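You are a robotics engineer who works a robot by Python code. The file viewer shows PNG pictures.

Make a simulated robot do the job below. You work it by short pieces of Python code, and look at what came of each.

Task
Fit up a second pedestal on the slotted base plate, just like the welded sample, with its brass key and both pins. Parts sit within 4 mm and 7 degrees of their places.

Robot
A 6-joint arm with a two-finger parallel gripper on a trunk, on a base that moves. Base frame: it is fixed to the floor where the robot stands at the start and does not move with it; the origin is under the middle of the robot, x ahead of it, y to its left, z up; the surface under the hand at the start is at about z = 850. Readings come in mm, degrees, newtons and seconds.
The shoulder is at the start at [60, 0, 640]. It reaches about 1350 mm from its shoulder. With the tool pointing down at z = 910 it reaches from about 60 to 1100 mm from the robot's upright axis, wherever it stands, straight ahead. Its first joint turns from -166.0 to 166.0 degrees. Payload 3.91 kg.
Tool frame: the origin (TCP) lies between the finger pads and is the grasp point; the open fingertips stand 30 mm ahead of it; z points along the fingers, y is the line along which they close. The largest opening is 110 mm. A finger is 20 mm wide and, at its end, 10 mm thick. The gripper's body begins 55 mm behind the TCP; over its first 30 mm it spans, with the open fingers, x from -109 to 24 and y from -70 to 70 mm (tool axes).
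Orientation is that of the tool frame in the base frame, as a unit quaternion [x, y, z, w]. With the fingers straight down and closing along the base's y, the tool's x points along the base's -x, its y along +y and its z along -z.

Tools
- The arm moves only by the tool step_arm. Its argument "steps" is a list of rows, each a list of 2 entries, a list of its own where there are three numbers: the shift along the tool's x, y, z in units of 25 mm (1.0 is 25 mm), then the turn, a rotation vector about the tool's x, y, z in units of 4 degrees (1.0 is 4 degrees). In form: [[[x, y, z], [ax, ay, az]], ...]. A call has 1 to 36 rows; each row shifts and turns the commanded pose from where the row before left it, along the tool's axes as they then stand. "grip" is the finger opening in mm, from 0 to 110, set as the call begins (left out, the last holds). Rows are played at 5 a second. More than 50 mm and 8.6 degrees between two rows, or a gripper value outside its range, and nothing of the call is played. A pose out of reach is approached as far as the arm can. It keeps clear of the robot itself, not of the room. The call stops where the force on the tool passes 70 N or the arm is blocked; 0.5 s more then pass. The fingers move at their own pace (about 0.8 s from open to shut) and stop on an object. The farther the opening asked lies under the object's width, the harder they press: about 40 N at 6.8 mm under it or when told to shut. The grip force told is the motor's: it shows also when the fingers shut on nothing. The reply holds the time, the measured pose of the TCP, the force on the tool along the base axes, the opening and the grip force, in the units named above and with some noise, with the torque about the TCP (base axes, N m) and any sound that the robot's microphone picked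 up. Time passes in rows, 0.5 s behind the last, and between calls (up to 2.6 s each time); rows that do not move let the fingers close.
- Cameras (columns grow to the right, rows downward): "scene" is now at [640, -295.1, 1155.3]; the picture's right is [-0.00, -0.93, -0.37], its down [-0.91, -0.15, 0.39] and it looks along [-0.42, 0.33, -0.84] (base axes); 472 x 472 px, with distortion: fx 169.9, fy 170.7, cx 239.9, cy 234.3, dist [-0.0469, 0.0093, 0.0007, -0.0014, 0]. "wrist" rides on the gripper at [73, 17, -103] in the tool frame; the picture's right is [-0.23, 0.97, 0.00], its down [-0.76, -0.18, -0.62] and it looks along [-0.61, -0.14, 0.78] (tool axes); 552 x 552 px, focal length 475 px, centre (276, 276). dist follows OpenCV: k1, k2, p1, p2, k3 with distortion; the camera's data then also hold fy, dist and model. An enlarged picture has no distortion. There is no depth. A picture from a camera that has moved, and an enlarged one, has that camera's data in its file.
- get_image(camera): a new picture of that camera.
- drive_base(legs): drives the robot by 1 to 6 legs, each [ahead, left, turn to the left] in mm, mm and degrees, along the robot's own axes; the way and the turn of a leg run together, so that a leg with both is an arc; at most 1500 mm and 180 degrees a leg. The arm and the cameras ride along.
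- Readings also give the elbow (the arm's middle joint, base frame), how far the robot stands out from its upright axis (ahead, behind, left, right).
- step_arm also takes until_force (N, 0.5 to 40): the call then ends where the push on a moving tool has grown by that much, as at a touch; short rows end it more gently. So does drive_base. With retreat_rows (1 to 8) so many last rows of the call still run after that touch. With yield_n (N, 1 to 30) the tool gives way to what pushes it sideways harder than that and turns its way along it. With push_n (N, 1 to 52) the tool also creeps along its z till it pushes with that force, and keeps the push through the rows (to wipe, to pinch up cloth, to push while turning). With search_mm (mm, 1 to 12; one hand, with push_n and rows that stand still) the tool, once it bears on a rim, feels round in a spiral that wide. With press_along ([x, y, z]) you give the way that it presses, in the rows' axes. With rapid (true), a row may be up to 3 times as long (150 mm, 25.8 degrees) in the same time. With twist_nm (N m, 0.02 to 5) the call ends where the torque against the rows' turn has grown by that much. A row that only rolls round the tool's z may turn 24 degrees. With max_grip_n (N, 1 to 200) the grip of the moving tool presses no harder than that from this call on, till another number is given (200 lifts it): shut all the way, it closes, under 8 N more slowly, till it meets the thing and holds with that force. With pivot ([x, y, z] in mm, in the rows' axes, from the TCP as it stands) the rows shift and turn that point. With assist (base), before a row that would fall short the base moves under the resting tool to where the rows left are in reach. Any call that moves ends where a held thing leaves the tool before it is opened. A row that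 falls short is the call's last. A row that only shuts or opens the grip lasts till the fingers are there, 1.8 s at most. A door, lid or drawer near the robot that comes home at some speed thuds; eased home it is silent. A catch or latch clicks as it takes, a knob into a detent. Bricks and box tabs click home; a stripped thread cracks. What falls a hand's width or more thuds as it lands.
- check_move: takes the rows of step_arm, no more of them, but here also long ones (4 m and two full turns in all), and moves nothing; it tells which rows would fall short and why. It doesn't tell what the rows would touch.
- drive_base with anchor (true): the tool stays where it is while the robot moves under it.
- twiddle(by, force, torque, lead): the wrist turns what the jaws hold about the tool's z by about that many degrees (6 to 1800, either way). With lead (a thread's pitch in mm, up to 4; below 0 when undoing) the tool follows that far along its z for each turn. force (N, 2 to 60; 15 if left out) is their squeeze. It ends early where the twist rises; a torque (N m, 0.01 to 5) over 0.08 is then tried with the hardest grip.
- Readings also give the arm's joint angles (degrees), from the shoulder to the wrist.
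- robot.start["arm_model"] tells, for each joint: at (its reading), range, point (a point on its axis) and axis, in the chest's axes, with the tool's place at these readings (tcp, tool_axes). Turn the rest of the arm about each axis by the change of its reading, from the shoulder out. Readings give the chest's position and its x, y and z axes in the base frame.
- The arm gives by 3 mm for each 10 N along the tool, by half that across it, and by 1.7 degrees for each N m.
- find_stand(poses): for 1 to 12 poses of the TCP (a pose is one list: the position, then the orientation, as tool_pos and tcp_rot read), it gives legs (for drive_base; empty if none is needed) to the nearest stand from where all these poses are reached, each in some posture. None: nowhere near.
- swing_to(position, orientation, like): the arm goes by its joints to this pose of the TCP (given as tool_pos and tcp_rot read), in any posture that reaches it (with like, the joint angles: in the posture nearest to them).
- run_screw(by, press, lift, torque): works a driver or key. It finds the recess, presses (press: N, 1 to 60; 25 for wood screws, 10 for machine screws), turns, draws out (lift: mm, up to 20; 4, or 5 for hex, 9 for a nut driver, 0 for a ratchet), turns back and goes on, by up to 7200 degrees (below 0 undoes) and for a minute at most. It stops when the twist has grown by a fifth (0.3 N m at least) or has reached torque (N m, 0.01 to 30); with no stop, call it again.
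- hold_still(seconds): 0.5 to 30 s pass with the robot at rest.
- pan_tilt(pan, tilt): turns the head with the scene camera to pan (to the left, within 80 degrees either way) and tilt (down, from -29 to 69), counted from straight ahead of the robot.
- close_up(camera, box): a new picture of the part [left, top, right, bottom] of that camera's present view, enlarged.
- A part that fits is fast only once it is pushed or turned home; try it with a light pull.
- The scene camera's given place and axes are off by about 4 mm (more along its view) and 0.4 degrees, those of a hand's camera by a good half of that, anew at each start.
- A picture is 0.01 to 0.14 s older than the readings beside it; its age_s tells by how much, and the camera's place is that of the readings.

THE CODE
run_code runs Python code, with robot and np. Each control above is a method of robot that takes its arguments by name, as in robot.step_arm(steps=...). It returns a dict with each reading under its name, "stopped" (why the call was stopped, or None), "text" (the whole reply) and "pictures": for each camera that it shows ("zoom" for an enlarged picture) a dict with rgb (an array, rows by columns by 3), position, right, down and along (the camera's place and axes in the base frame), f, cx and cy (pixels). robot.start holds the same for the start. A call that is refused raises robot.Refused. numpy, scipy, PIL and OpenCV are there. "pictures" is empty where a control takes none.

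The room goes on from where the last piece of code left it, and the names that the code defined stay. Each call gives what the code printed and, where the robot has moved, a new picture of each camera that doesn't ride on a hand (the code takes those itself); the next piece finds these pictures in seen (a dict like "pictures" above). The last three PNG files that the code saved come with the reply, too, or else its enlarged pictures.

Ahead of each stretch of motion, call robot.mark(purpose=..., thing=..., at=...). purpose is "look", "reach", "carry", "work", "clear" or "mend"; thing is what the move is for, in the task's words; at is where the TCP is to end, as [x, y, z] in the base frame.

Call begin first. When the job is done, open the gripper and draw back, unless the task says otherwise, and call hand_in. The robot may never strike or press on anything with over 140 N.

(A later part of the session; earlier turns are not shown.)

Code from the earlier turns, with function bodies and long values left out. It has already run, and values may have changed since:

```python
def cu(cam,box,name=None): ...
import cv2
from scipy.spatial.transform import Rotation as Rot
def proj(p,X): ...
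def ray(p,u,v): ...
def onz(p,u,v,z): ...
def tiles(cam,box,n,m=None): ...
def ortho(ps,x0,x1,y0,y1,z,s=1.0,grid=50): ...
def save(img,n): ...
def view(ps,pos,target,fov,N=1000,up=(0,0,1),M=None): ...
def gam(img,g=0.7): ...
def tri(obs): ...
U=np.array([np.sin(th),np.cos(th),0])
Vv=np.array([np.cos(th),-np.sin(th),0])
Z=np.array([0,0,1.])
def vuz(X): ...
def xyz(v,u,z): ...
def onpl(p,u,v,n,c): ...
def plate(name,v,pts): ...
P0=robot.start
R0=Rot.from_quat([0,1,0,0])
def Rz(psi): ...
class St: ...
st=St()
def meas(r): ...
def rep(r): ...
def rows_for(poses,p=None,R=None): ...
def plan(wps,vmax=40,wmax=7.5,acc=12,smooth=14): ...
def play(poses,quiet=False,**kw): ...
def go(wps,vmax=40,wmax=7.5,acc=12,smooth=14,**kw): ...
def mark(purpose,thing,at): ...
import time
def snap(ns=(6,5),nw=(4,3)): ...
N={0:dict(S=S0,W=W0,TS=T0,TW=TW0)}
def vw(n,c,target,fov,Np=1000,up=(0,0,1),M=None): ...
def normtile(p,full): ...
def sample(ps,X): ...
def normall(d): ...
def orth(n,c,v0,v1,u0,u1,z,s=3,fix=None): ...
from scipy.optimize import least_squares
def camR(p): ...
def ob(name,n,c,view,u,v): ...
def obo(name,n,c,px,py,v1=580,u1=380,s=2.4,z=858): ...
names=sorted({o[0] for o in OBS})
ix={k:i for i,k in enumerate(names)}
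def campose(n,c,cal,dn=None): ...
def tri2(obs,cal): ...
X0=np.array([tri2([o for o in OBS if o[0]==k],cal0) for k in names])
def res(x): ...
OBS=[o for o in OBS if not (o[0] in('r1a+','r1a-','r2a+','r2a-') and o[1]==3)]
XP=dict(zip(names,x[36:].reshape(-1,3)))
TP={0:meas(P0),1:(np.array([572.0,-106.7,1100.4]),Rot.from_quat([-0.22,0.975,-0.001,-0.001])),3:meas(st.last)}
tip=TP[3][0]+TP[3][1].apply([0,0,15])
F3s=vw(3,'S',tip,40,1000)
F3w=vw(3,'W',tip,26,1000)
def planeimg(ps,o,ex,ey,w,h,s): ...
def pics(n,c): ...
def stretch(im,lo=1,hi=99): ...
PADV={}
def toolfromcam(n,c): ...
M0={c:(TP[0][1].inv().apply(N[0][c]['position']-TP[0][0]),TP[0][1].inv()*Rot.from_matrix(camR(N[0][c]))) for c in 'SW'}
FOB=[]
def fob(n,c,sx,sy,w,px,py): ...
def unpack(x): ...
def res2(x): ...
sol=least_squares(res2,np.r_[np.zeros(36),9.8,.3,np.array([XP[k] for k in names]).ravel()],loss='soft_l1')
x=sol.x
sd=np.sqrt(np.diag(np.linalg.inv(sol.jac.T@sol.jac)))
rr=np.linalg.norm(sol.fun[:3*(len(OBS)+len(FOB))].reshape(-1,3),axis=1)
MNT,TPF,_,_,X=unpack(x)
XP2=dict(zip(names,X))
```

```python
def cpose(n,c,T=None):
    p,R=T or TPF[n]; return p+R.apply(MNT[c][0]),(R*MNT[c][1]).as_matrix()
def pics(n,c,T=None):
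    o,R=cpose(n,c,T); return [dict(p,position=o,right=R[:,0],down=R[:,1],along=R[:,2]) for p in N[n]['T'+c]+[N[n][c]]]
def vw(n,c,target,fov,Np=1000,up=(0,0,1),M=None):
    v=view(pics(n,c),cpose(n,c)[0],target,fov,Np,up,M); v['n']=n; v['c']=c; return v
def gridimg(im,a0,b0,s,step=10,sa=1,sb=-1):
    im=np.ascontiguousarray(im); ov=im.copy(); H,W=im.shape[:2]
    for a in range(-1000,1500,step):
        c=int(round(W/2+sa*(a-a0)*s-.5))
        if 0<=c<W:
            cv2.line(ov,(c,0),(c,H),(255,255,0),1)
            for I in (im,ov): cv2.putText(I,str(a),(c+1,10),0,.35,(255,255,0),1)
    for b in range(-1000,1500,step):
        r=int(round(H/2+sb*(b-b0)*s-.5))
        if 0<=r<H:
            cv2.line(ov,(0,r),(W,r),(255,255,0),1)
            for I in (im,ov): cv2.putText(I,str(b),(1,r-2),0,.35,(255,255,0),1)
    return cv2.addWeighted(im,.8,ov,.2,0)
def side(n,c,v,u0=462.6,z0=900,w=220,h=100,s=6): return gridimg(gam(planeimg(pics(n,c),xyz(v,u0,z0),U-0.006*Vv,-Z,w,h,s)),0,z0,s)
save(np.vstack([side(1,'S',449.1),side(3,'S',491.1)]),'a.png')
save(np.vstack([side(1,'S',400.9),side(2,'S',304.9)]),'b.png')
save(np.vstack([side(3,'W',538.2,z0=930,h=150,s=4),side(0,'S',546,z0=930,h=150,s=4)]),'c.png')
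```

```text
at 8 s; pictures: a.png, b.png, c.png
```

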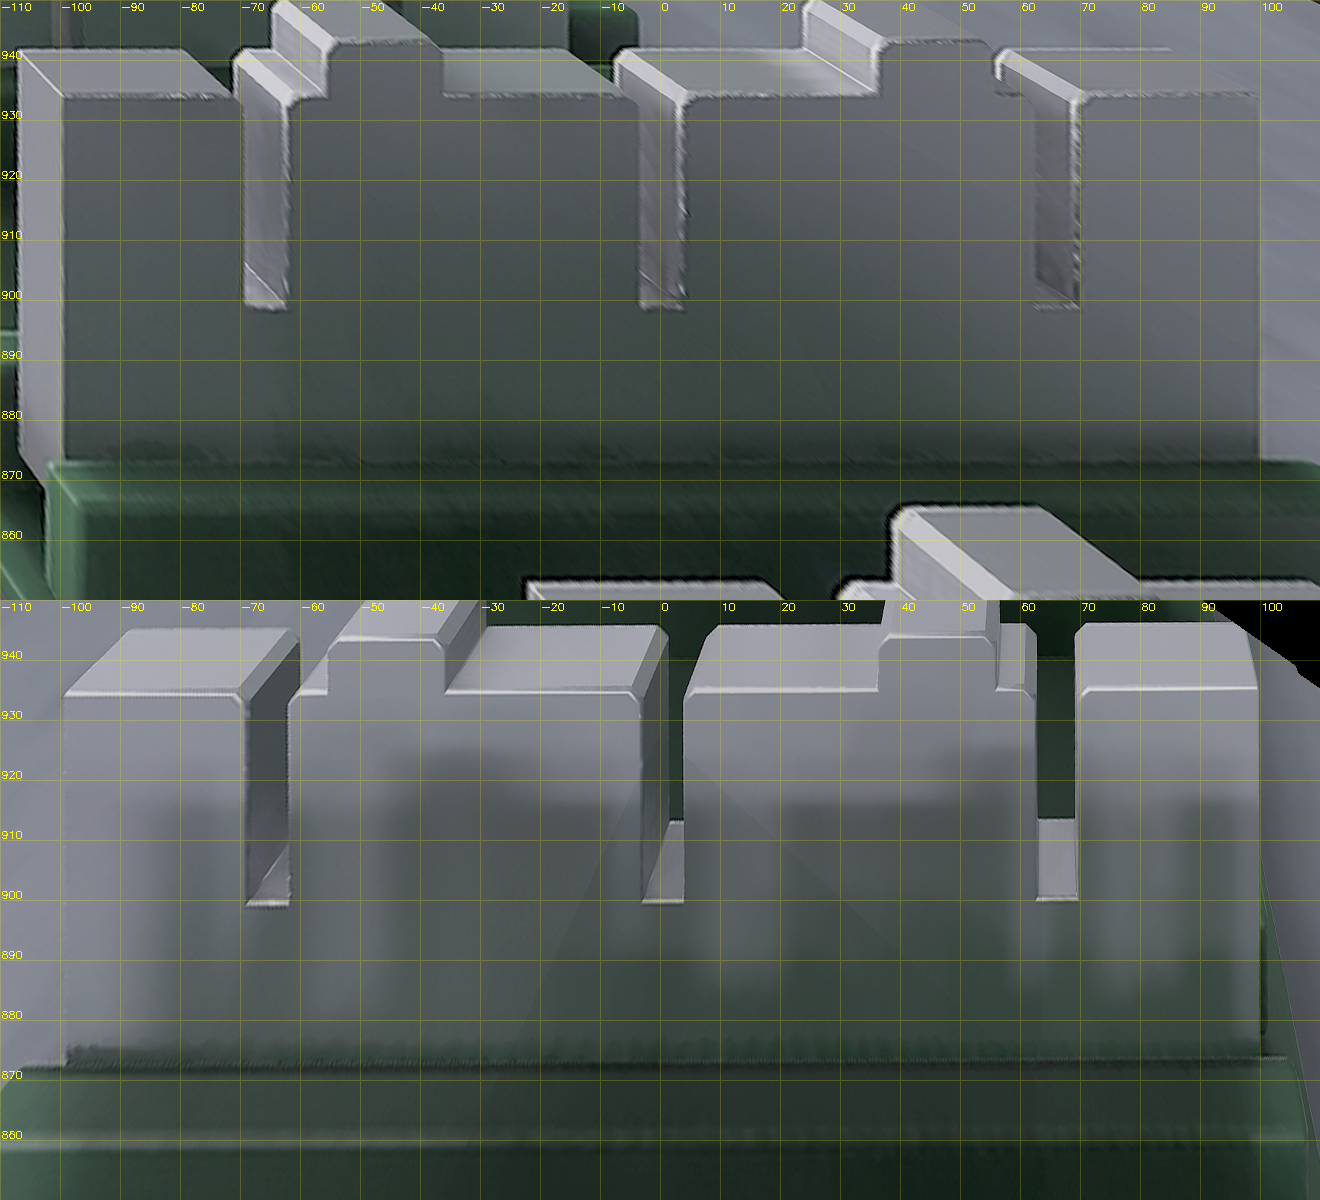

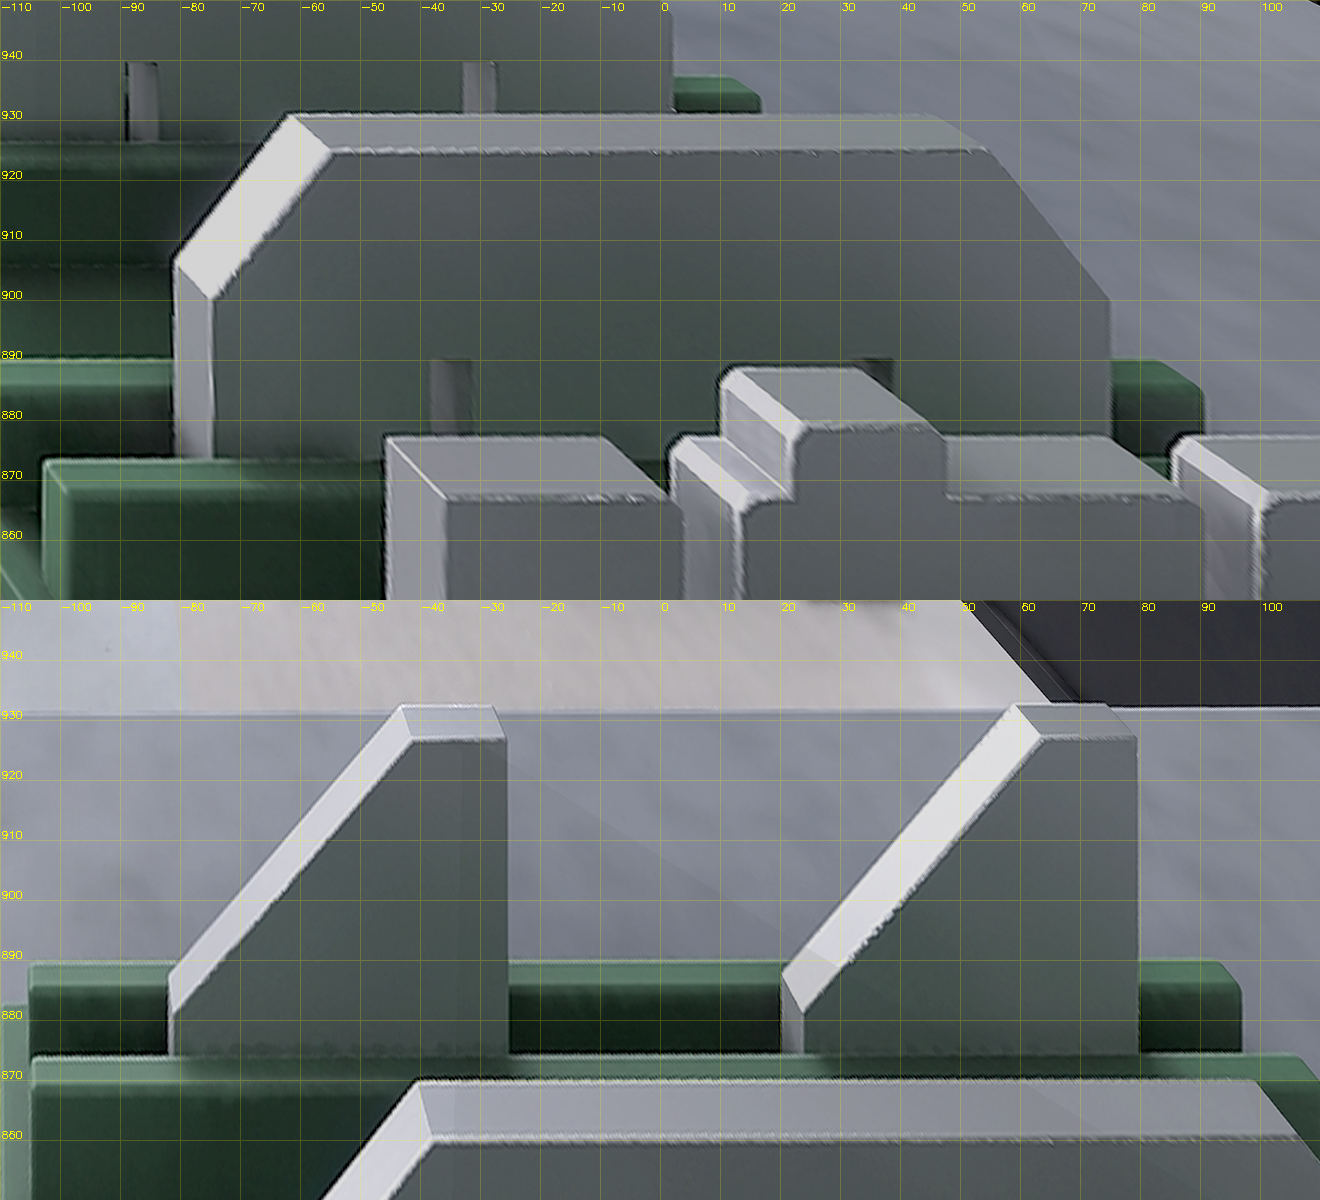

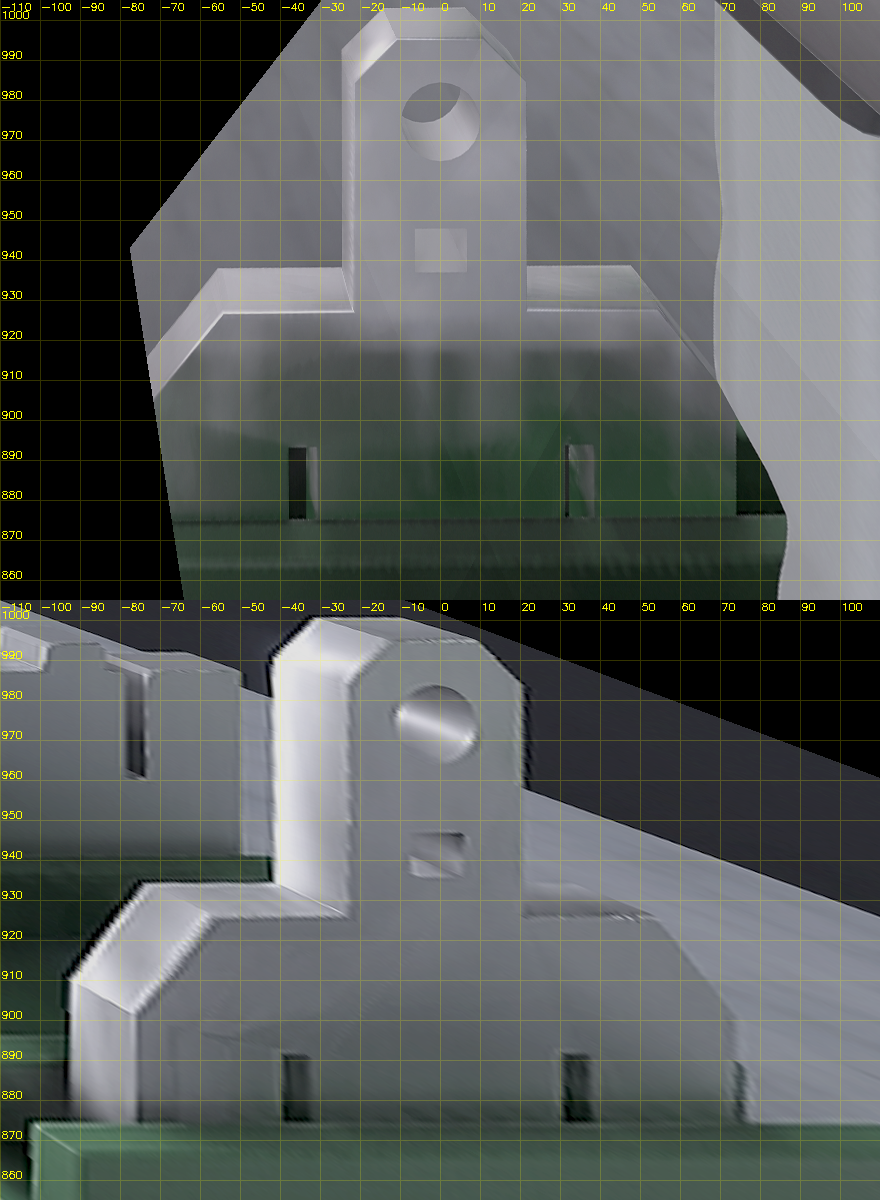

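```python
def mirror(half): # half: from centre-bottom going +x and up to centre-top
    return half+[(-a,b) for a,b in half[::-1]]
def rect(a,b,w,h): return [(a-w/2,b-h/2),(a+w/2,b-h/2),(a+w/2,b+h/2),(a-w/2,b+h/2)]
def circ(a,b,r,n=16): return [(a+r*np.cos(t),b+r*np.sin(t)) for t in np.arange(n)*2*np.pi/n]
def prism(loops,y0,y1,flat=False):
    f=(lambda a,y,b:(a,b,y)) if flat else (lambda a,y,b:(a,y,b))
    E=[];F=[]
    for y in (y0,y1): F.append([np.array([f(a,y,b) for a,b in L],float) for L in loops])
    for L in loops:
        for i,(a,b) in enumerate(L):
            c,d=L[(i+1)%len(L)]; g,h=L[i-1]
            for y in (y0,y1): E.append((f(a,y,b),f(c,y,d)))
            e1=np.array([a-g,b-h]); e2=np.array([c-a,d-b])
            if e1@e2/np.linalg.norm(e1)/np.linalg.norm(e2)<0.9: E.append((f(a,y0,b),f(a,y1,b)))
            F.append([np.array([f(a,y0,b),f(c,y0,d),f(c,y1,d),f(a,y1,b)],float)])
    return dict(E=np.array(E,float),F=F)
def union(*ps): return dict(E=np.concatenate([p['E'] for p in ps]),F=sum([p['F'] for p in ps],[]))
SH={}
def mkweb(tab=12,tl=9,ch=2):
    return prism([mirror([(40-tab,0),(40-tab,-tl+ch),(40-tab+ch,-tl),(40+tab-ch,-tl),(40+tab,-tl+ch),(40+tab,0),(100,0),(100,70),(70.8,70),(69.3,68.5),(69.3,34.7),(62.1,34.7),(62.1,68.5),(60.6,70),(56,70),(56,77),(54,79),(38.3,79),(36.3,77),(36.3,70),(5.1,70),(3.6,68.5),(3.6,34.7)])],-3,3)
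SH['web']=mkweb()
ribh=[(29.9,0),(31.4,1.5),(31.4,35.3),(38.6,35.3),(38.6,1.5),(40.1,0),(75,0),(75,45),(55,70)]
SH['rib']=prism([mirror(ribh)],-3,3)
SH['lug']=prism([mirror(ribh+[(22,70),(22,129),(11,140)]),rect(0,85.6,13.2,11.2),circ(0,119,10)],-3,3)
SH['gus']=prism([[(0,0),(21,0),(21,-7),(23,-9),(39,-9),(41,-7),(41,0),(56,0),(56,16),(16,62),(0,62)]],-3,3)
SH['base']=prism([rect(0,0,270,170)]+[rect(a,b,25.2,7.2) for a in(-40,40) for b in(-35,35)]+[rect(a,0,21.2,7.2) for a in (-100,100)],-10,0,True)
SH['rack']=union(prism([rect(0,0,216,274)],-4,0,True),*[prism([rect(0,48*k+s*5.4,206,3.6)],0,19,True) for k in np.arange(6)-2.5 for s in(-1,1)])
RU=Rot.from_matrix(np.stack([U,-Vv,Z],1))   # object x along U, y along -V
def Rw(a): return Rot.from_euler('z',a,degrees=True)*RU
OBJ={'base':['base',xyz(394,132.7,858.9),Rw(.2)],'rack':['rack',xyz(424.5,462.6,855),Rw(.3)],
 'web1':['web',xyz(446.1,462.6,864.3),Rw(.35)],'web2':['web',xyz(494,462.9,864.2),Rw(.35)],
 'rib1':['rib',xyz(350,462.3,855.3),Rw(.1)],'rib2':['rib',xyz(398,462.5,855.3),Rw(.1)],'lug':['lug',xyz(542.2,462.8,855.3),Rw(.3)],
 'gusA':['gus',xyz(302.2,436.8,864.5),Rw(180.2)],'gusB':['gus',xyz(301.8,541.7,864.8),Rw(180.2)]}
def handshape(w):
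    ps=[]
    for s in(-1,1):
        y=w/2+.3
        pr=prism([[(s*(y-.8),30.5),(s*(y+11),30.5),(s*(y+13),12),(s*(y+17),12),(s*(y+24),-56),(s*(y-.8),-56)]],-11,11)
        sw=lambda A:A[...,[1,0,2]]
        ps.append(dict(E=sw(pr['E']),F=[[sw(L) for L in f] for f in pr['F']]))
    return union(*ps)
def inpoly(P,L):
    x,y=P[:,0:1],P[:,1:2]; a=L; b=np.roll(L,-1,0)
    with np.errstate(all='ignore'):
        return (((a[:,1]>y)!=(b[:,1]>y))&(x<(b[:,0]-a[:,0])*(y-a[:,1])/(b[:,1]-a[:,1])+a[:,0])).sum(1)%2==1
def prep(sh):
    if 'G' not in sh:
        sh['G']=[]
        for f in sh['F']:
            L=f[0]; n=np.cross(L-L[0],np.roll(L,-1,0)-L[0]).sum(0); n/=np.linalg.norm(n)
            e=L[1]-L[0]; e/=np.linalg.norm(e); B=np.stack([e,np.cross(n,e)],1)
            sh['G'].append((n,n@L[0],B,[l@B for l in f]))
    return sh['G']
def hidden(X,o,sh,p,R,eps=0.25):
    X=R.inv().apply(X-p); o=R.inv().apply(o-p); D=o-X; Ln=np.linalg.norm(D,axis=1); h=np.zeros(len(X),bool)
    for n,c,B,Ls in prep(sh):
        with np.errstate(all='ignore'): t=(c-X@n)/(D@n)
        i=np.where((t*Ln>eps)&(t<1)&~h)[0]
        if not len(i): continue
        P=(X[i]+t[i,None]*D[i])@B; lo,hi=Ls[0].min(0),Ls[0].max(0)
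        k=((P>=lo)&(P<=hi)).all(1); i=i[k]; P=P[k]
        if not len(i): continue
        m=inpoly(P,Ls[0])
        for L in Ls[1:]: m&=~inpoly(P,L)
        h[i[m]]=True
    return h
def samples(sh,step=2.5):
    P=[];D=[];I=[];Hh=[]
    for j,(a,b) in enumerate(sh['E']):
        L=np.linalg.norm(b-a)
        if L<2.5: continue
        k=max(1,int(min((L-1)/step,6+L/12)))
        for t in (np.arange(k)+.5)/k: P.append(a+(b-a)*(.5+t*(L-1))/L); D.append((b-a)/L); I.append(j); Hh.append(min(2.5,(L-1)/k/2))
    return np.array(P),np.array(D),np.array(I),np.array(Hh)
for n,w in zip(range(4),(110,110,110,25.6)): N[n]['w']=w
def visible(n,c,X,objs,T=None):
    T=T or TPF[n]; o,R=cpose(n,c,T); full=dict(N[n][c],position=o,right=R[:,0],down=R[:,1],along=R[:,2])
    uv,z=proj(full,X); d=X-o
    ok=(z>0.35*np.linalg.norm(d,axis=1))&(uv.min(1)>3)&(uv[:,0]<full['rgb'].shape[1]-3)
    ok&=(uv[:,1]<398) if c=='S' else (uv[:,1]<398-uv[:,0]*88/552)
    for sh,p,Q in [(handshape(N[n]['w']),*T)]+[(SH[v[0]],v[1],v[2]) for v in objs.values()]:
        i=np.where(ok)[0]
        if len(i): ok[i[hidden(X[i],o,sh,p,Q)]]=False
    return ok
def sampleF(ps,X):
    out=np.zeros((len(X),3),np.float32); best=np.full(len(X),-1e9); which=np.full(len(X),-1); return out
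def edges(n,c,name,objs,w,T=None,thr=4):
    sh,p,Q=objs[name]; P,D,I,Hh=samples(SH[sh]); X=p+Q.apply(P); E=Q.apply(D)
    o,R=cpose(n,c,T); d=X-o; dist=np.linalg.norm(d,axis=1); d/=dist[:,None]
    nn=np.cross(d,E); sn=np.linalg.norm(nn,axis=1); nn/=sn[:,None]
    ok=visible(n,c,X,objs,T)&(sn>0.25)
    i=np.where(ok)[0]
    if not len(i): return None
    ps=pics(n,c,T)[:-1]
    mg=[]
    for q in ps:
        uv,z=proj(q,X[i]); H,W=q['rgb'].shape[:2]; mg.append(np.where(z>0,np.minimum(uv.min(1),np.minimum(W-uv[:,0],H-uv[:,1])),-1))
    mg=np.array(mg); bt=mg.argmax(0); out=[]
    K=41; 
    for t in np.unique(bt):
        j=i[(bt==t)&(mg[t]>6)]
        if not len(j): continue
        q=ps[t]; px=dist[j]/1000. if c=='S' else dist[j]/1700.
        ww=w+2.5*px; s=np.linspace(-1,1,K)[None,:]*ww[:,None]
        a=np.linspace(-1,1,7)[None,:]*Hh[j][:,None]
        G=X[j][:,None,None,:]+s[:,None,:,None]*nn[j][:,None,None,:]+a[:,:,None,None]*E[j][:,None,None,:]
        uv,_=proj(q,G.reshape(len(j)*7,K,3)); uv=(uv-.5).astype(np.float32)
        im=cv2.remap(cv2.GaussianBlur(q['rgb'].astype(np.float32),(0,0),0.9),uv[...,0],uv[...,1],cv2.INTER_LINEAR,borderMode=cv2.BORDER_REPLICATE).reshape(len(j),7,K,3).mean(1)
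        g=np.linalg.norm(np.gradient(im,axis=1),axis=2)/1.73/(s[:,1:2]-s[:,0:1])*px[:,None]
        for m in range(len(j)):
            gg=g[m]; pk=[k for k in range(1,K-1) if gg[k]>=gg[k-1] and gg[k]>gg[k+1] and abs(s[m,k])<w+px[m] and gg[k]>thr*.5]
            if not pk: continue
            k=max(pk,key=lambda k:np.sqrt(gg[k])*np.exp(-.5*(s[m,k]/(w+px[m]))**2))
            so=s[m,k]+(s[m,1]-s[m,0])*.5*(gg[k-1]-gg[k+1])/(gg[k-1]-2*gg[k]+gg[k+1])
            dm=X[j[m]]+so*nn[j[m]]-o; out.append(np.r_[P[j[m]],D[j[m]],R.T@dm/np.linalg.norm(dm),np.hypot(.12,.0005*dist[j[m]]),I[j[m]],so])
    return np.array(out) if out else None
def eres(m,o,R,p,Q):
    X=p+Q.apply(m[:,:3]); nn=np.cross(m[:,6:9]@R.T,Q.apply(m[:,3:6])); nn/=np.linalg.norm(nn,axis=1)[:,None]
    return ((X-o)*nn).sum(1)
def overlay(v,objs,names=None,g=.7,T=None):
    im=np.ascontiguousarray(gam(v['rgb'],g))
    for k in names or objs:
        sh,p,Q=objs[k]; P=np.concatenate([a+(b-a)*np.linspace(0,1,max(2,int(np.linalg.norm(b-a)/1.2)))[:,None] for a,b in SH[sh]['E']]); X=p+Q.apply(P)
        ok=visible(v['n'],v['c'],X,objs,T); uv,z=proj(v,X[ok])
        for a,b in uv[z>0]:
            if 0<=a<im.shape[1] and 0<=b<im.shape[0]: cv2.circle(im,(int((a-.5)*16),int((b-.5)*16)),10,(255,30,30),-1,cv2.LINE_AA,4)
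    return im
t=time.time()
save(overlay(vw(1,'S',xyz(430,450,900),46,1100),OBJ),'a.png'); save(overlay(vw(3,'S',xyz(430,465,900),84,1200,up=U),OBJ),'b.png'); print(time.time()-t)
```

```text
3.1121554374694824
at 8 s; pictures: a.png, b.png
```

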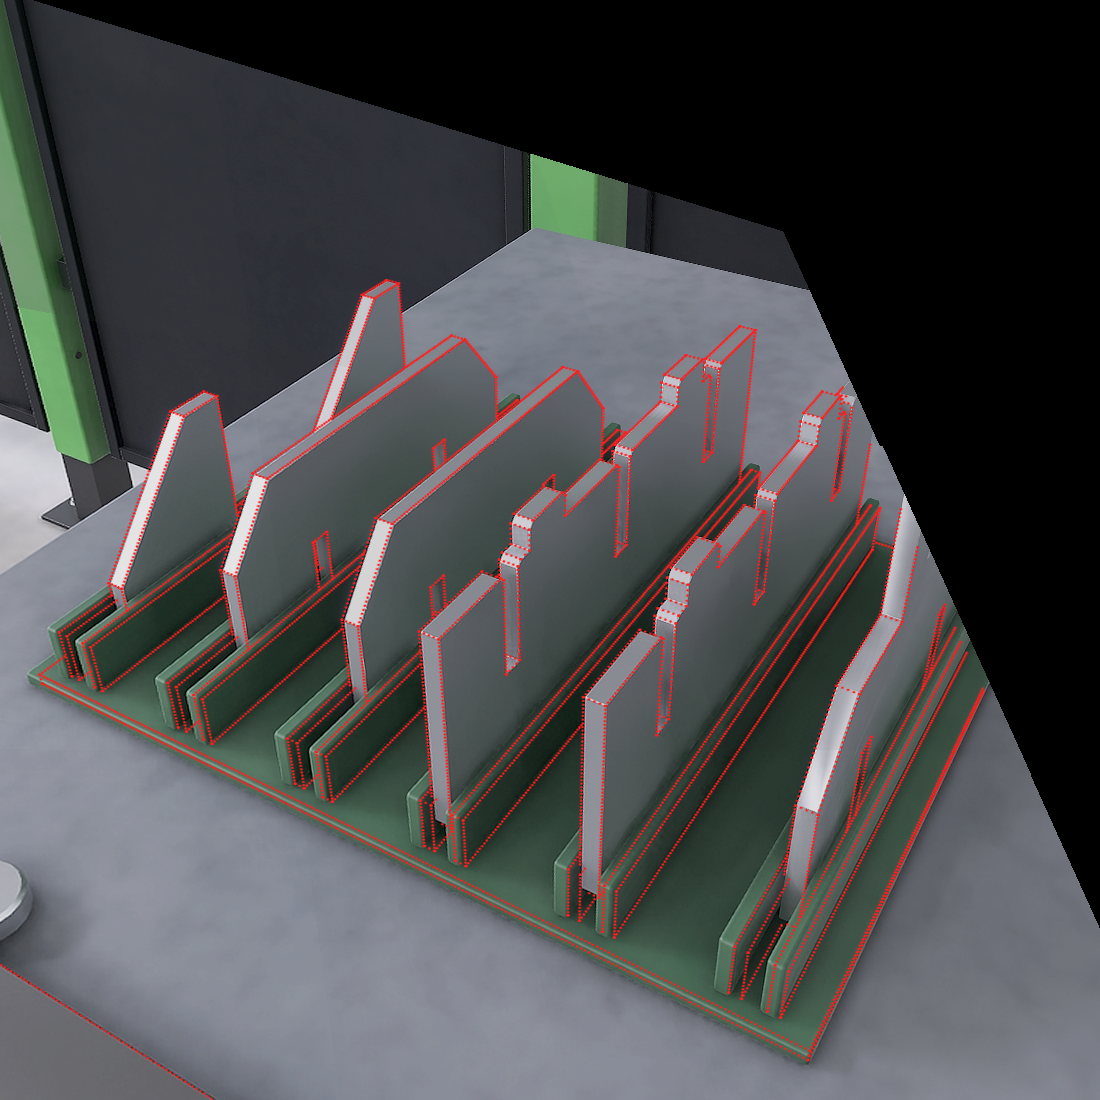

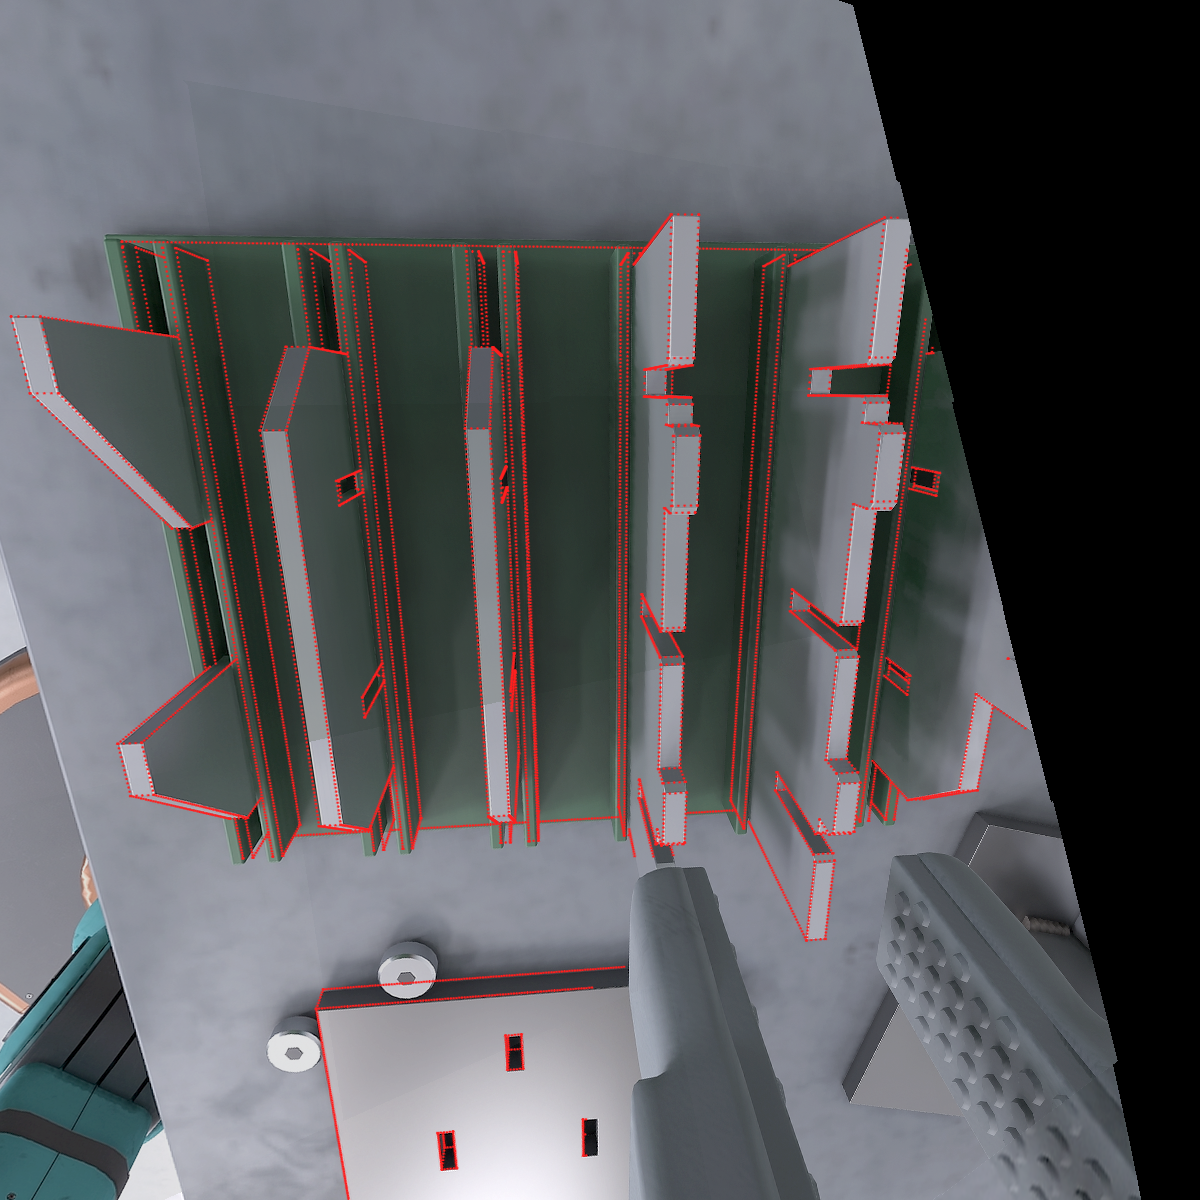

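```python
SH['rack']=union(prism([rect(0,0,218,280)],-4,0,True),*[prism([rect(0,48*k+s*5.5,208,4)],0,20,True) for k in np.arange(6)-2.5 for s in(-1,1)])
OBJ['rack']=['rack',xyz(422,462.6,855),Rw(.3)]
SH['screws']=union(*[prism([circ(*(RU.inv().apply(XP2[k]-OBJ['base'][1])[:2]),12.5,12)],-10,0,True) for k in 'ABCDEF'])
OBJ['screws']=['screws',OBJ['base'][1].copy(),RU]
def dpose(p,R,d): return p+d[:3],Rot.from_rotvec(d[3:6],degrees=True)*R
def tiltof(R): # pitch of local x, lean of local y (deg)
    M=R.as_matrix(); return np.degrees(M[2,0]),np.degrees(M[2,1])
def yawof(R): a=R.apply([1.,0,0]); return np.degrees(np.arctan2(-a@Vv,a@U))
def show(objs,ks=None):
    for k in ks or objs: print('%6s'%k,vuz(objs[k][1]),'yaw %.2f pitch %.2f lean %.2f'%(yawof(objs[k][2]),*tiltof(objs[k][2])))
FITN=['base','web1','web2','rib1','rib2','lug','gusA','gusB']
pn=[k for k in names if k[0] in 'ABCDEFk' or k.startswith('sc') or k in('slug','srib')]
def bigfit(w):
    global MNT
    Ms={(n,c,k):edges(n,c,k,OBJ,w) for n in range(4) for c in 'SW' for k in FITN}; Ms={k:v for k,v in Ms.items() if v is not None}
    PO=[o for o in OBS if o[0] in pn]
    def un(x):
        M={c:dpose(*MNT[c],x[6*i:6*i+6]) for i,c in enumerate('SW')}
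        T={n:dpose(*TPF[n],x[12+6*n:18+6*n]) for n in range(4)}
        O={k:dpose(*OBJ[k][1:],x[38+6*i:44+6*i]) for i,k in enumerate(FITN)}
        X={k:XP2[k]+x[38+6*len(FITN)+3*i:][:3] for i,k in enumerate(pn)}
        return M,T,O,X
    def f(x):
        M,T,O,X=un(x); fa,fd=9.66+x[36],.6+x[37]
        cp={(n,c):(T[n][0]+T[n][1].apply(M[c][0]),(T[n][1]*M[c][1]).as_matrix()) for n in range(4) for c in 'SW'}
        out=[eres(m,*cp[n,c],*O[k])/m[:,9] for (n,c,k),m in Ms.items()]
        out=[np.sign(o)*np.sqrt(np.log1p(o*o))*.5 for o in out]
        for k,n,c,d in PO:
            o,R=cp[n,c]; e=R.T@(X[k]-o); out.append((e/np.linalg.norm(e)-d)/0.001)
        for c,sx,sy,ww,d in FOB:
            e=M[c][1].inv().apply(np.array([sx*fa,sy*(ww/2+fd),30])-M[c][0]); out.append((e/np.linalg.norm(e)-d)/0.0015)
        for c in 'SW': out+=[(M[c][0]-M0[c][0])/3,(M[c][1]*M0[c][1].inv()).as_rotvec(degrees=True)/.35]
        for n in range(4): out+=[(T[n][0]-TP[n][0])/.6,(T[n][1]*TP[n][1].inv()).as_rotvec(degrees=True)/.12]
        for k in FITN: out.append(np.array(tiltof(O[k][1]))/[.02,.02 if k=='base' else .3])
        out.append([x[36]/.5,x[37]/.5])
        return np.concatenate(out)
    s=least_squares(f,np.zeros(38+6*len(FITN)+3*len(pn)),max_nfev=12)
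    M,T,O,X=un(s.x); MNT=M; TPF.update(T); XP2.update(X)
    for k in FITN: OBJ[k][1:]=O[k]
    print('n',sum(len(m) for m in Ms.values()),'med |res|',np.median(np.abs(np.concatenate([eres(m,*cpose(n,c),*OBJ[k][1:]) for (n,c,k),m in Ms.items()]))),s.x[:12],s.x[36:38])
t=time.time()
for w in (1.0,0.5): bigfit(w); print(time.time()-t)
show(OBJ)
for n in range(4): print(n,vuz(TPF[n][0]-TP[n][0]),(TPF[n][1]*TP[n][1].inv()).as_rotvec(degrees=True))
print({k:vuz(XP2[k]) for k in pn})
```

```text
n 5143 med |res| 0.09852094981124027 [-0.4   0.1  -0.11  0.01  0.12 -0.03  0.24  0.01 -1.02  0.01  0.12 -0.05] [0.06 0.15]
6.544855356216431
n 5110 med |res| 0.088590840367091 [-0.04  0.01 -0.03  0.    0.01  0.    0.05 -0.01  0.   -0.   -0.01 -0.  ] [0.06 0.16]
12.866183757781982
  base [394.   131.98 859.48] yaw 0.35 pitch 0.01 lean 0.00
  rack [422.  462.6 855. ] yaw 0.30 pitch 0.00 lean 0.00
  web1 [445.94 463.   863.74] yaw 0.35 pitch 0.00 lean 0.01
  web2 [494.03 463.34 863.67] yaw 0.35 pitch 0.00 lean -0.03
  rib1 [349.77 462.39 854.82] yaw 0.38 pitch 0.00 lean 0.11
  rib2 [397.89 462.72 854.73] yaw 0.37 pitch 0.00 lean -0.01
   lug [542.22 463.7  854.55] yaw 0.33 pitch -0.00 lean -0.11
  gusA [302.06 436.91 864.21] yaw -179.50 pitch -0.00 lean 0.07
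  gusB [301.3  542.11 864.25] yaw -179.47 pitch -0.00 lean 0.06
screws [394.  132.7 858.9] yaw 0.00 pitch -0.00 lean 0.00
0 [ 0.11 -0.61  0.8 ] [-0.    0.08 -0.13]
1 [0.26 0.2  0.06] [-0.08 -0.08  0.06]
2 [-0.18  0.35 -0.05] [ 0.01 -0.04  0.06]
3 [-0.19  0.06 -0.81] [ 0.05  0.06 -0.03]
{'A': array([491.46, 242.91, 858.73]), 'B': array([492.92,  22.67, 858.77]), 'C': array([440.09, -15.61, 858.87]), 'D': array([348.14, 280.29, 858.84]), 'E': array([295.19, 241.94, 858.77]), 'F': array([296.78,  21.75, 858.96]), 'k0': array([ 819.28, -135.49,  872.78]), 'k1': array([ 808.86, -130.1 ,  873.12]), 'k2': array([ 797.61, -150.77,  873.03]), 'k3': array([ 807.86, -156.45,  872.79]), 'k4': array([ 797.42, -151.04,  857.13]), 'k5': array([ 780.26, -182.4 ,  853.95]), 'k6': array([ 790.48, -188.29,  853.67]), 'k7': array([ 809.16, -130.13,  846.3 ]), 'sc1': array([561.67, 180.16, 858.83]), 'sc2': array([821.5 , 109.83, 858.7 ]), 'scap1': array([630.88, 192.71, 938.87]), 'scap2': array([678.56, 179.77, 938.71]), 'scap3': array([719.68, 168.93, 938.14]), 'scap4': array([767.87, 155.73, 938.87]), 'slug': array([696.82, 153.2 , 860.96]), 'srib': array([760.69, 136.06, 860.87])}
at 8 s; pictures: none, as the robot has not moved
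```

```python
def take():
    n=max(N)+1; N[n]=normall(snap()); N[n]['w']=st.last['width']; TP[n]=meas(st.last); TPF[n]=TP[n]
    for k in list(N):
        if 3<k<n-14 and not N[k].get('keep'): N[k]['TS']=[]; N[k]['TW']=[]
    return n
def rob(o): return np.sign(o)*np.sqrt(np.log1p(o*o))*.5
def locate(n,refs,ws=(2.0,1.0,0.5,0.4),objs=None,held=None):
    for w in ws:
        O=dict(objs or OBJ)
        if held: O[held]=[O[held][0],TPF[n][0]+TPF[n][1].apply(st.hp),TPF[n][1]*st.hR]
        Ms={(c,k):edges(n,c,k,O,w) for c in 'SW' for k in refs}; Ms={k:v for k,v in Ms.items() if v is not None}
        def f(x):
            T=dpose(*TPF[n],x); cp={c:cpose(n,c,T) for c in 'SW'}
            return np.concatenate([rob(eres(m,*cp[c],*O[k][1:])/np.hypot(m[:,9],w*.2)) for (c,k),m in Ms.items()]+[(T[0]-TP[n][0])/.7,(T[1]*TP[n][1].inv()).as_rotvec(degrees=True)/.1])
        s=least_squares(f,np.zeros(6)); TPF[n]=dpose(*TPF[n],s.x)
    e=np.concatenate([eres(m,*cpose(n,c),*O[k][1:]) for (c,k),m in Ms.items()])
    st.p,st.R=TPF[n]
    print('loc',n,vuz(st.p),'yaw %.2f'%(st.R*R0.inv()).as_euler('zyx',degrees=True)[0],'lean',np.degrees(vuz(st.R.apply([0,0,1.]))[:2]),'vis-read',vuz(st.p-TP[n][0]),vuz((st.R*TP[n][1].inv()).as_rotvec(degrees=True)),'n',{c:sum(len(m) for (cc,k),m in Ms.items() if cc==c) for c in 'SW'},'med %.2f'%np.median(np.abs(e)))
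PSI=71.25
st.p,st.R=TPF[3]
tgt=xyz(445.94,463,937)
mark('reach','first long web plate',tgt)
r=go([(tgt+[0,0,40],Rz(PSI)),(tgt,None)],vmax=25,acc=8)
n=take(); RACKP=['web1','web2','rib1','rib2','lug','gusA','gusB']
locate(n,RACKP+['base'])
save(N[n]['W']['rgb'],'w.png')
```

```text
t 10.0 pos [573.6 291.9 934. ] vuz [446.51 463.52 934.  ] cmd-meas [-0.57 -0.52  3.  ] yaw 71.20 lean v,u [ 0.19 -0.13] F(vuz) [-0.19 -0.07  0.4 ] M [ 0.01 -0.02  0.01] w 25.6 gf 0.1 stopped None
   | joints allow a turn about the tool's z of: [210.0, -130.0]
snap 25.6 s; spread S [0. 0. 0.] W [0. 0. 0.]
loc 4 [446.55 463.72 934.78] yaw 71.22 lean [ 0.13 -0.08] vis-read [0.05 0.19 0.78] [0.05 0.05 0.03] n {'S': 433, 'W': 267} med 0.08
at 10 s; pictures: scene, w.png
```

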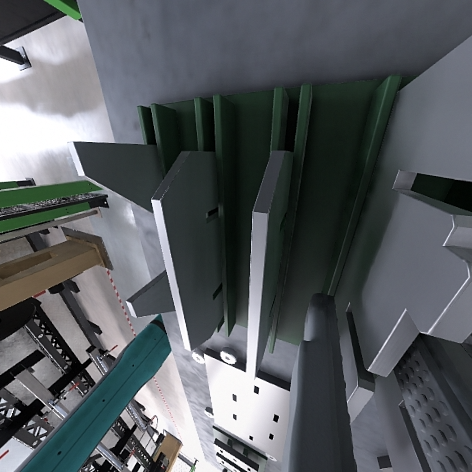

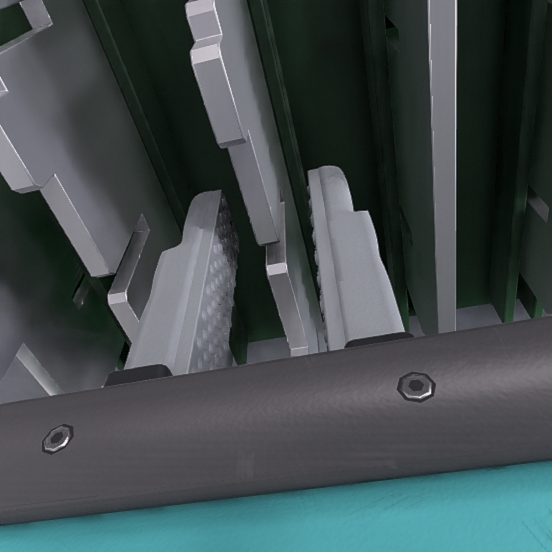

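```python
r=play([(xyz(446.0,463.3,934.8),Rz(PSI))]*4,grip=0)
n=take()
locate(n,[k for k in RACKP if k!='web1']+['base'])
def fitobj(n,k,ws=(1.5,0.7,0.4),prior=(2,1.0),cams='SW',quiet=False):
    ns=n if isinstance(n,(list,tuple)) else [n]
    p0,Q0=OBJ[k][1:]
    for w in ws:
        Ms={(n,c):edges(n,c,k,OBJ,w) for n in ns for c in cams}; Ms={a:v for a,v in Ms.items() if v is not None}
        cp={a:cpose(*a) for a in Ms}
        def f(x):
            p,Q=dpose(*OBJ[k][1:],x)
            return np.concatenate([rob(eres(m,*cp[a],p,Q)/np.hypot(m[:,9],w*.2)) for a,m in Ms.items()]+[(p-p0)/prior[0],(Q*Q0.inv()).as_rotvec(degrees=True)/prior[1]])
        s=least_squares(f,np.zeros(6)); OBJ[k][1:]=dpose(*OBJ[k][1:],s.x)
    e=np.concatenate([eres(m,*cp[a],*OBJ[k][1:]) for a,m in Ms.items()])
    sd=np.sqrt(np.diag(np.linalg.inv(s.jac.T@s.jac)))
    if not quiet: show(OBJ,[k]); print('       n',{a:len(m) for a,m in Ms.items()},'med %.2f'%np.median(np.abs(e)),'sd',sd)
def sethold(n,k):
    p,R=TPF[n]; st.hp=R.inv().apply(OBJ[k][1]-p); st.hR=R.inv()*OBJ[k][2]; print('in hand',st.hp,st.hR.as_euler('xyz',degrees=True))
def follow(n,k):
    p,R=TPF[n]; OBJ[k][1:]=p+R.apply(st.hp),R*st.hR
def toolfor(p,Q):
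    R=Q*st.hR.inv(); return p-R.apply(st.hp),R
fitobj(n,'web1'); sethold(n,'web1')
save(overlay(vw(n,'W',st.p+[0,0,-20],50,900),OBJ,['web1']),'w.png')
```

```text
t 10.8 pos [573.9 291.6 934.4] vuz [446.89 463.34 934.4 ] cmd-meas [-0.89 -0.04  0.4 ] yaw 71.20 lean v,u [-0.23 -0.12] F(vuz) [ 2.1  -1.18  1.2 ] M [ 0.06 -0.16 -0.1 ] w 5.6 gf 39.7 stopped None
   | mean force: [1.8, -1.17, 1.43]
   | joints allow a turn about the tool's z of: [210.0, -130.0]
snap 26.5 s; spread S [0. 0. 0.] W [0. 0. 0.]
loc 5 [445.79 463.7  934.83] yaw 71.14 lean [-0.15 -0.11] vis-read [-1.1   0.36  0.43] [ 0.02 -0.07 -0.06] n {'S': 343, 'W': 190} med 0.08
  web1 [445.99 463.4  863.59] yaw 0.24 pitch 0.16 lean -0.03
       n {(5, 'S'): 62, (5, 'W'): 48} med 0.07 sd [0.43 0.16 0.19 0.14 0.37 0.11]
in hand [ 0.17 -0.38 71.24] [179.82   0.26 179.99]
at 11 s; pictures: scene, w.png
```

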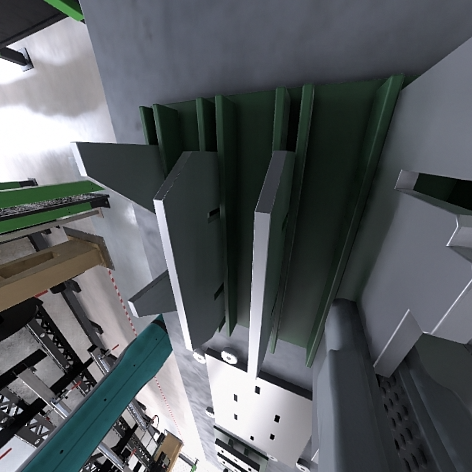

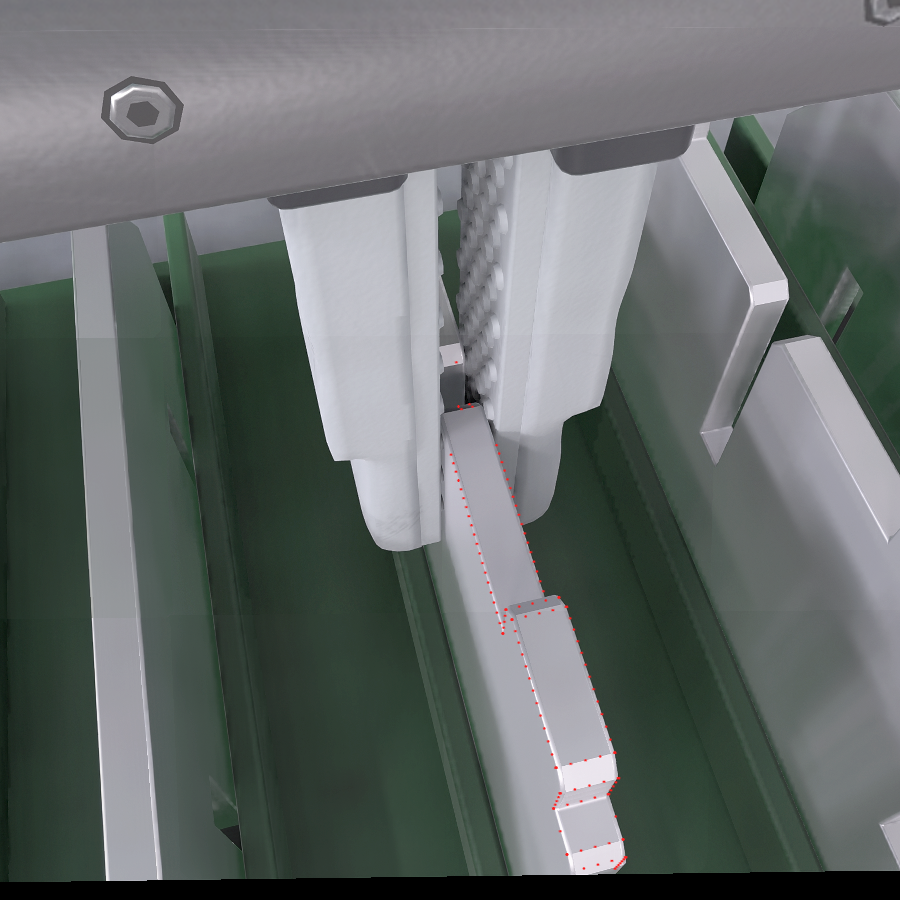

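```python
BP,BR=OBJ['base'][1].copy(),Rw(0.35)
def B(x,y,z): return BP+BR.apply([x,y,z])      # base-plate frame: x along its length, y toward the robot
def toB(X): return BR.inv().apply(np.asarray(X)-BP)
def showB(ks):
    for k in ks: print('%6s in base frame'%k,toB(OBJ[k][1]),'yaw %.2f pitch %.2f lean %.2f'%(yawof(OBJ[k][2])-.35,*tiltof(OBJ[k][2])))
pf,Rf=toolfor(B(0,-35,0),BR)
mark('carry','first long web plate',pf)
p0=st.p.copy()
r=go([(p0+[0,0,60],None),(p0+BR.apply([-210,0,60]),Rf),(pf+[0,0,50],Rf),(pf+[0,0,18],Rf)],vmax=32,acc=8,smooth=20)
n=take(); follow(n,'web1')
locate(n,['base','web2','rib1','rib2'],held='web1'); follow(n,'web1')
fitobj(n,'web1'); sethold(n,'web1'); showB(['web1'])
save(overlay(vw(n,'W',st.p+[0,0,-50]-20*U,50,900),OBJ,['web1','base']),'w.png')
save(overlay(vw(n,'S',B(20,-35,10),80,1200,up=Vv),OBJ,['web1','base']),'s.png')
```

```text
t 15.3 pos [449.6 -15.8 948.8] vuz [430.02 132.19 948.8 ] cmd-meas [-1.18  0.5  -0.08] yaw 71.29 lean v,u [-0.41  0.01] F(vuz) [-0.04  0.41 -6.2 ] M [-0.   -0.02 -0.02] w 5.6 gf 40.1 stopped None
   | joints allow a turn about the tool's z of: [240.0, -90.0]
snap 25.9 s; spread S [0. 0. 0.] W [0. 0. 0.]
loc 6 [431.27 132.41 948.85] yaw 71.19 lean [-0.4  -0.08] vis-read [1.25 0.22 0.05] [-0.1  -0.01 -0.1 ] n {'S': 235, 'W': 79} med 0.10
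  web1 [430.93 131.93 877.75] yaw 0.34 pitch -0.03 lean 0.36
       n {(6, 'S'): 106, (6, 'W'): 65} med 0.07 sd [0.07 0.13 0.17 0.12 0.07 0.05]
in hand [ 0.37 -0.16 71.1 ] [179.96   0.05 179.95]
  web1 in base frame [ -0.28 -36.93  18.27] yaw -0.01 pitch -0.03 lean 0.36
at 15 s; pictures: scene, w.png, s.png
```

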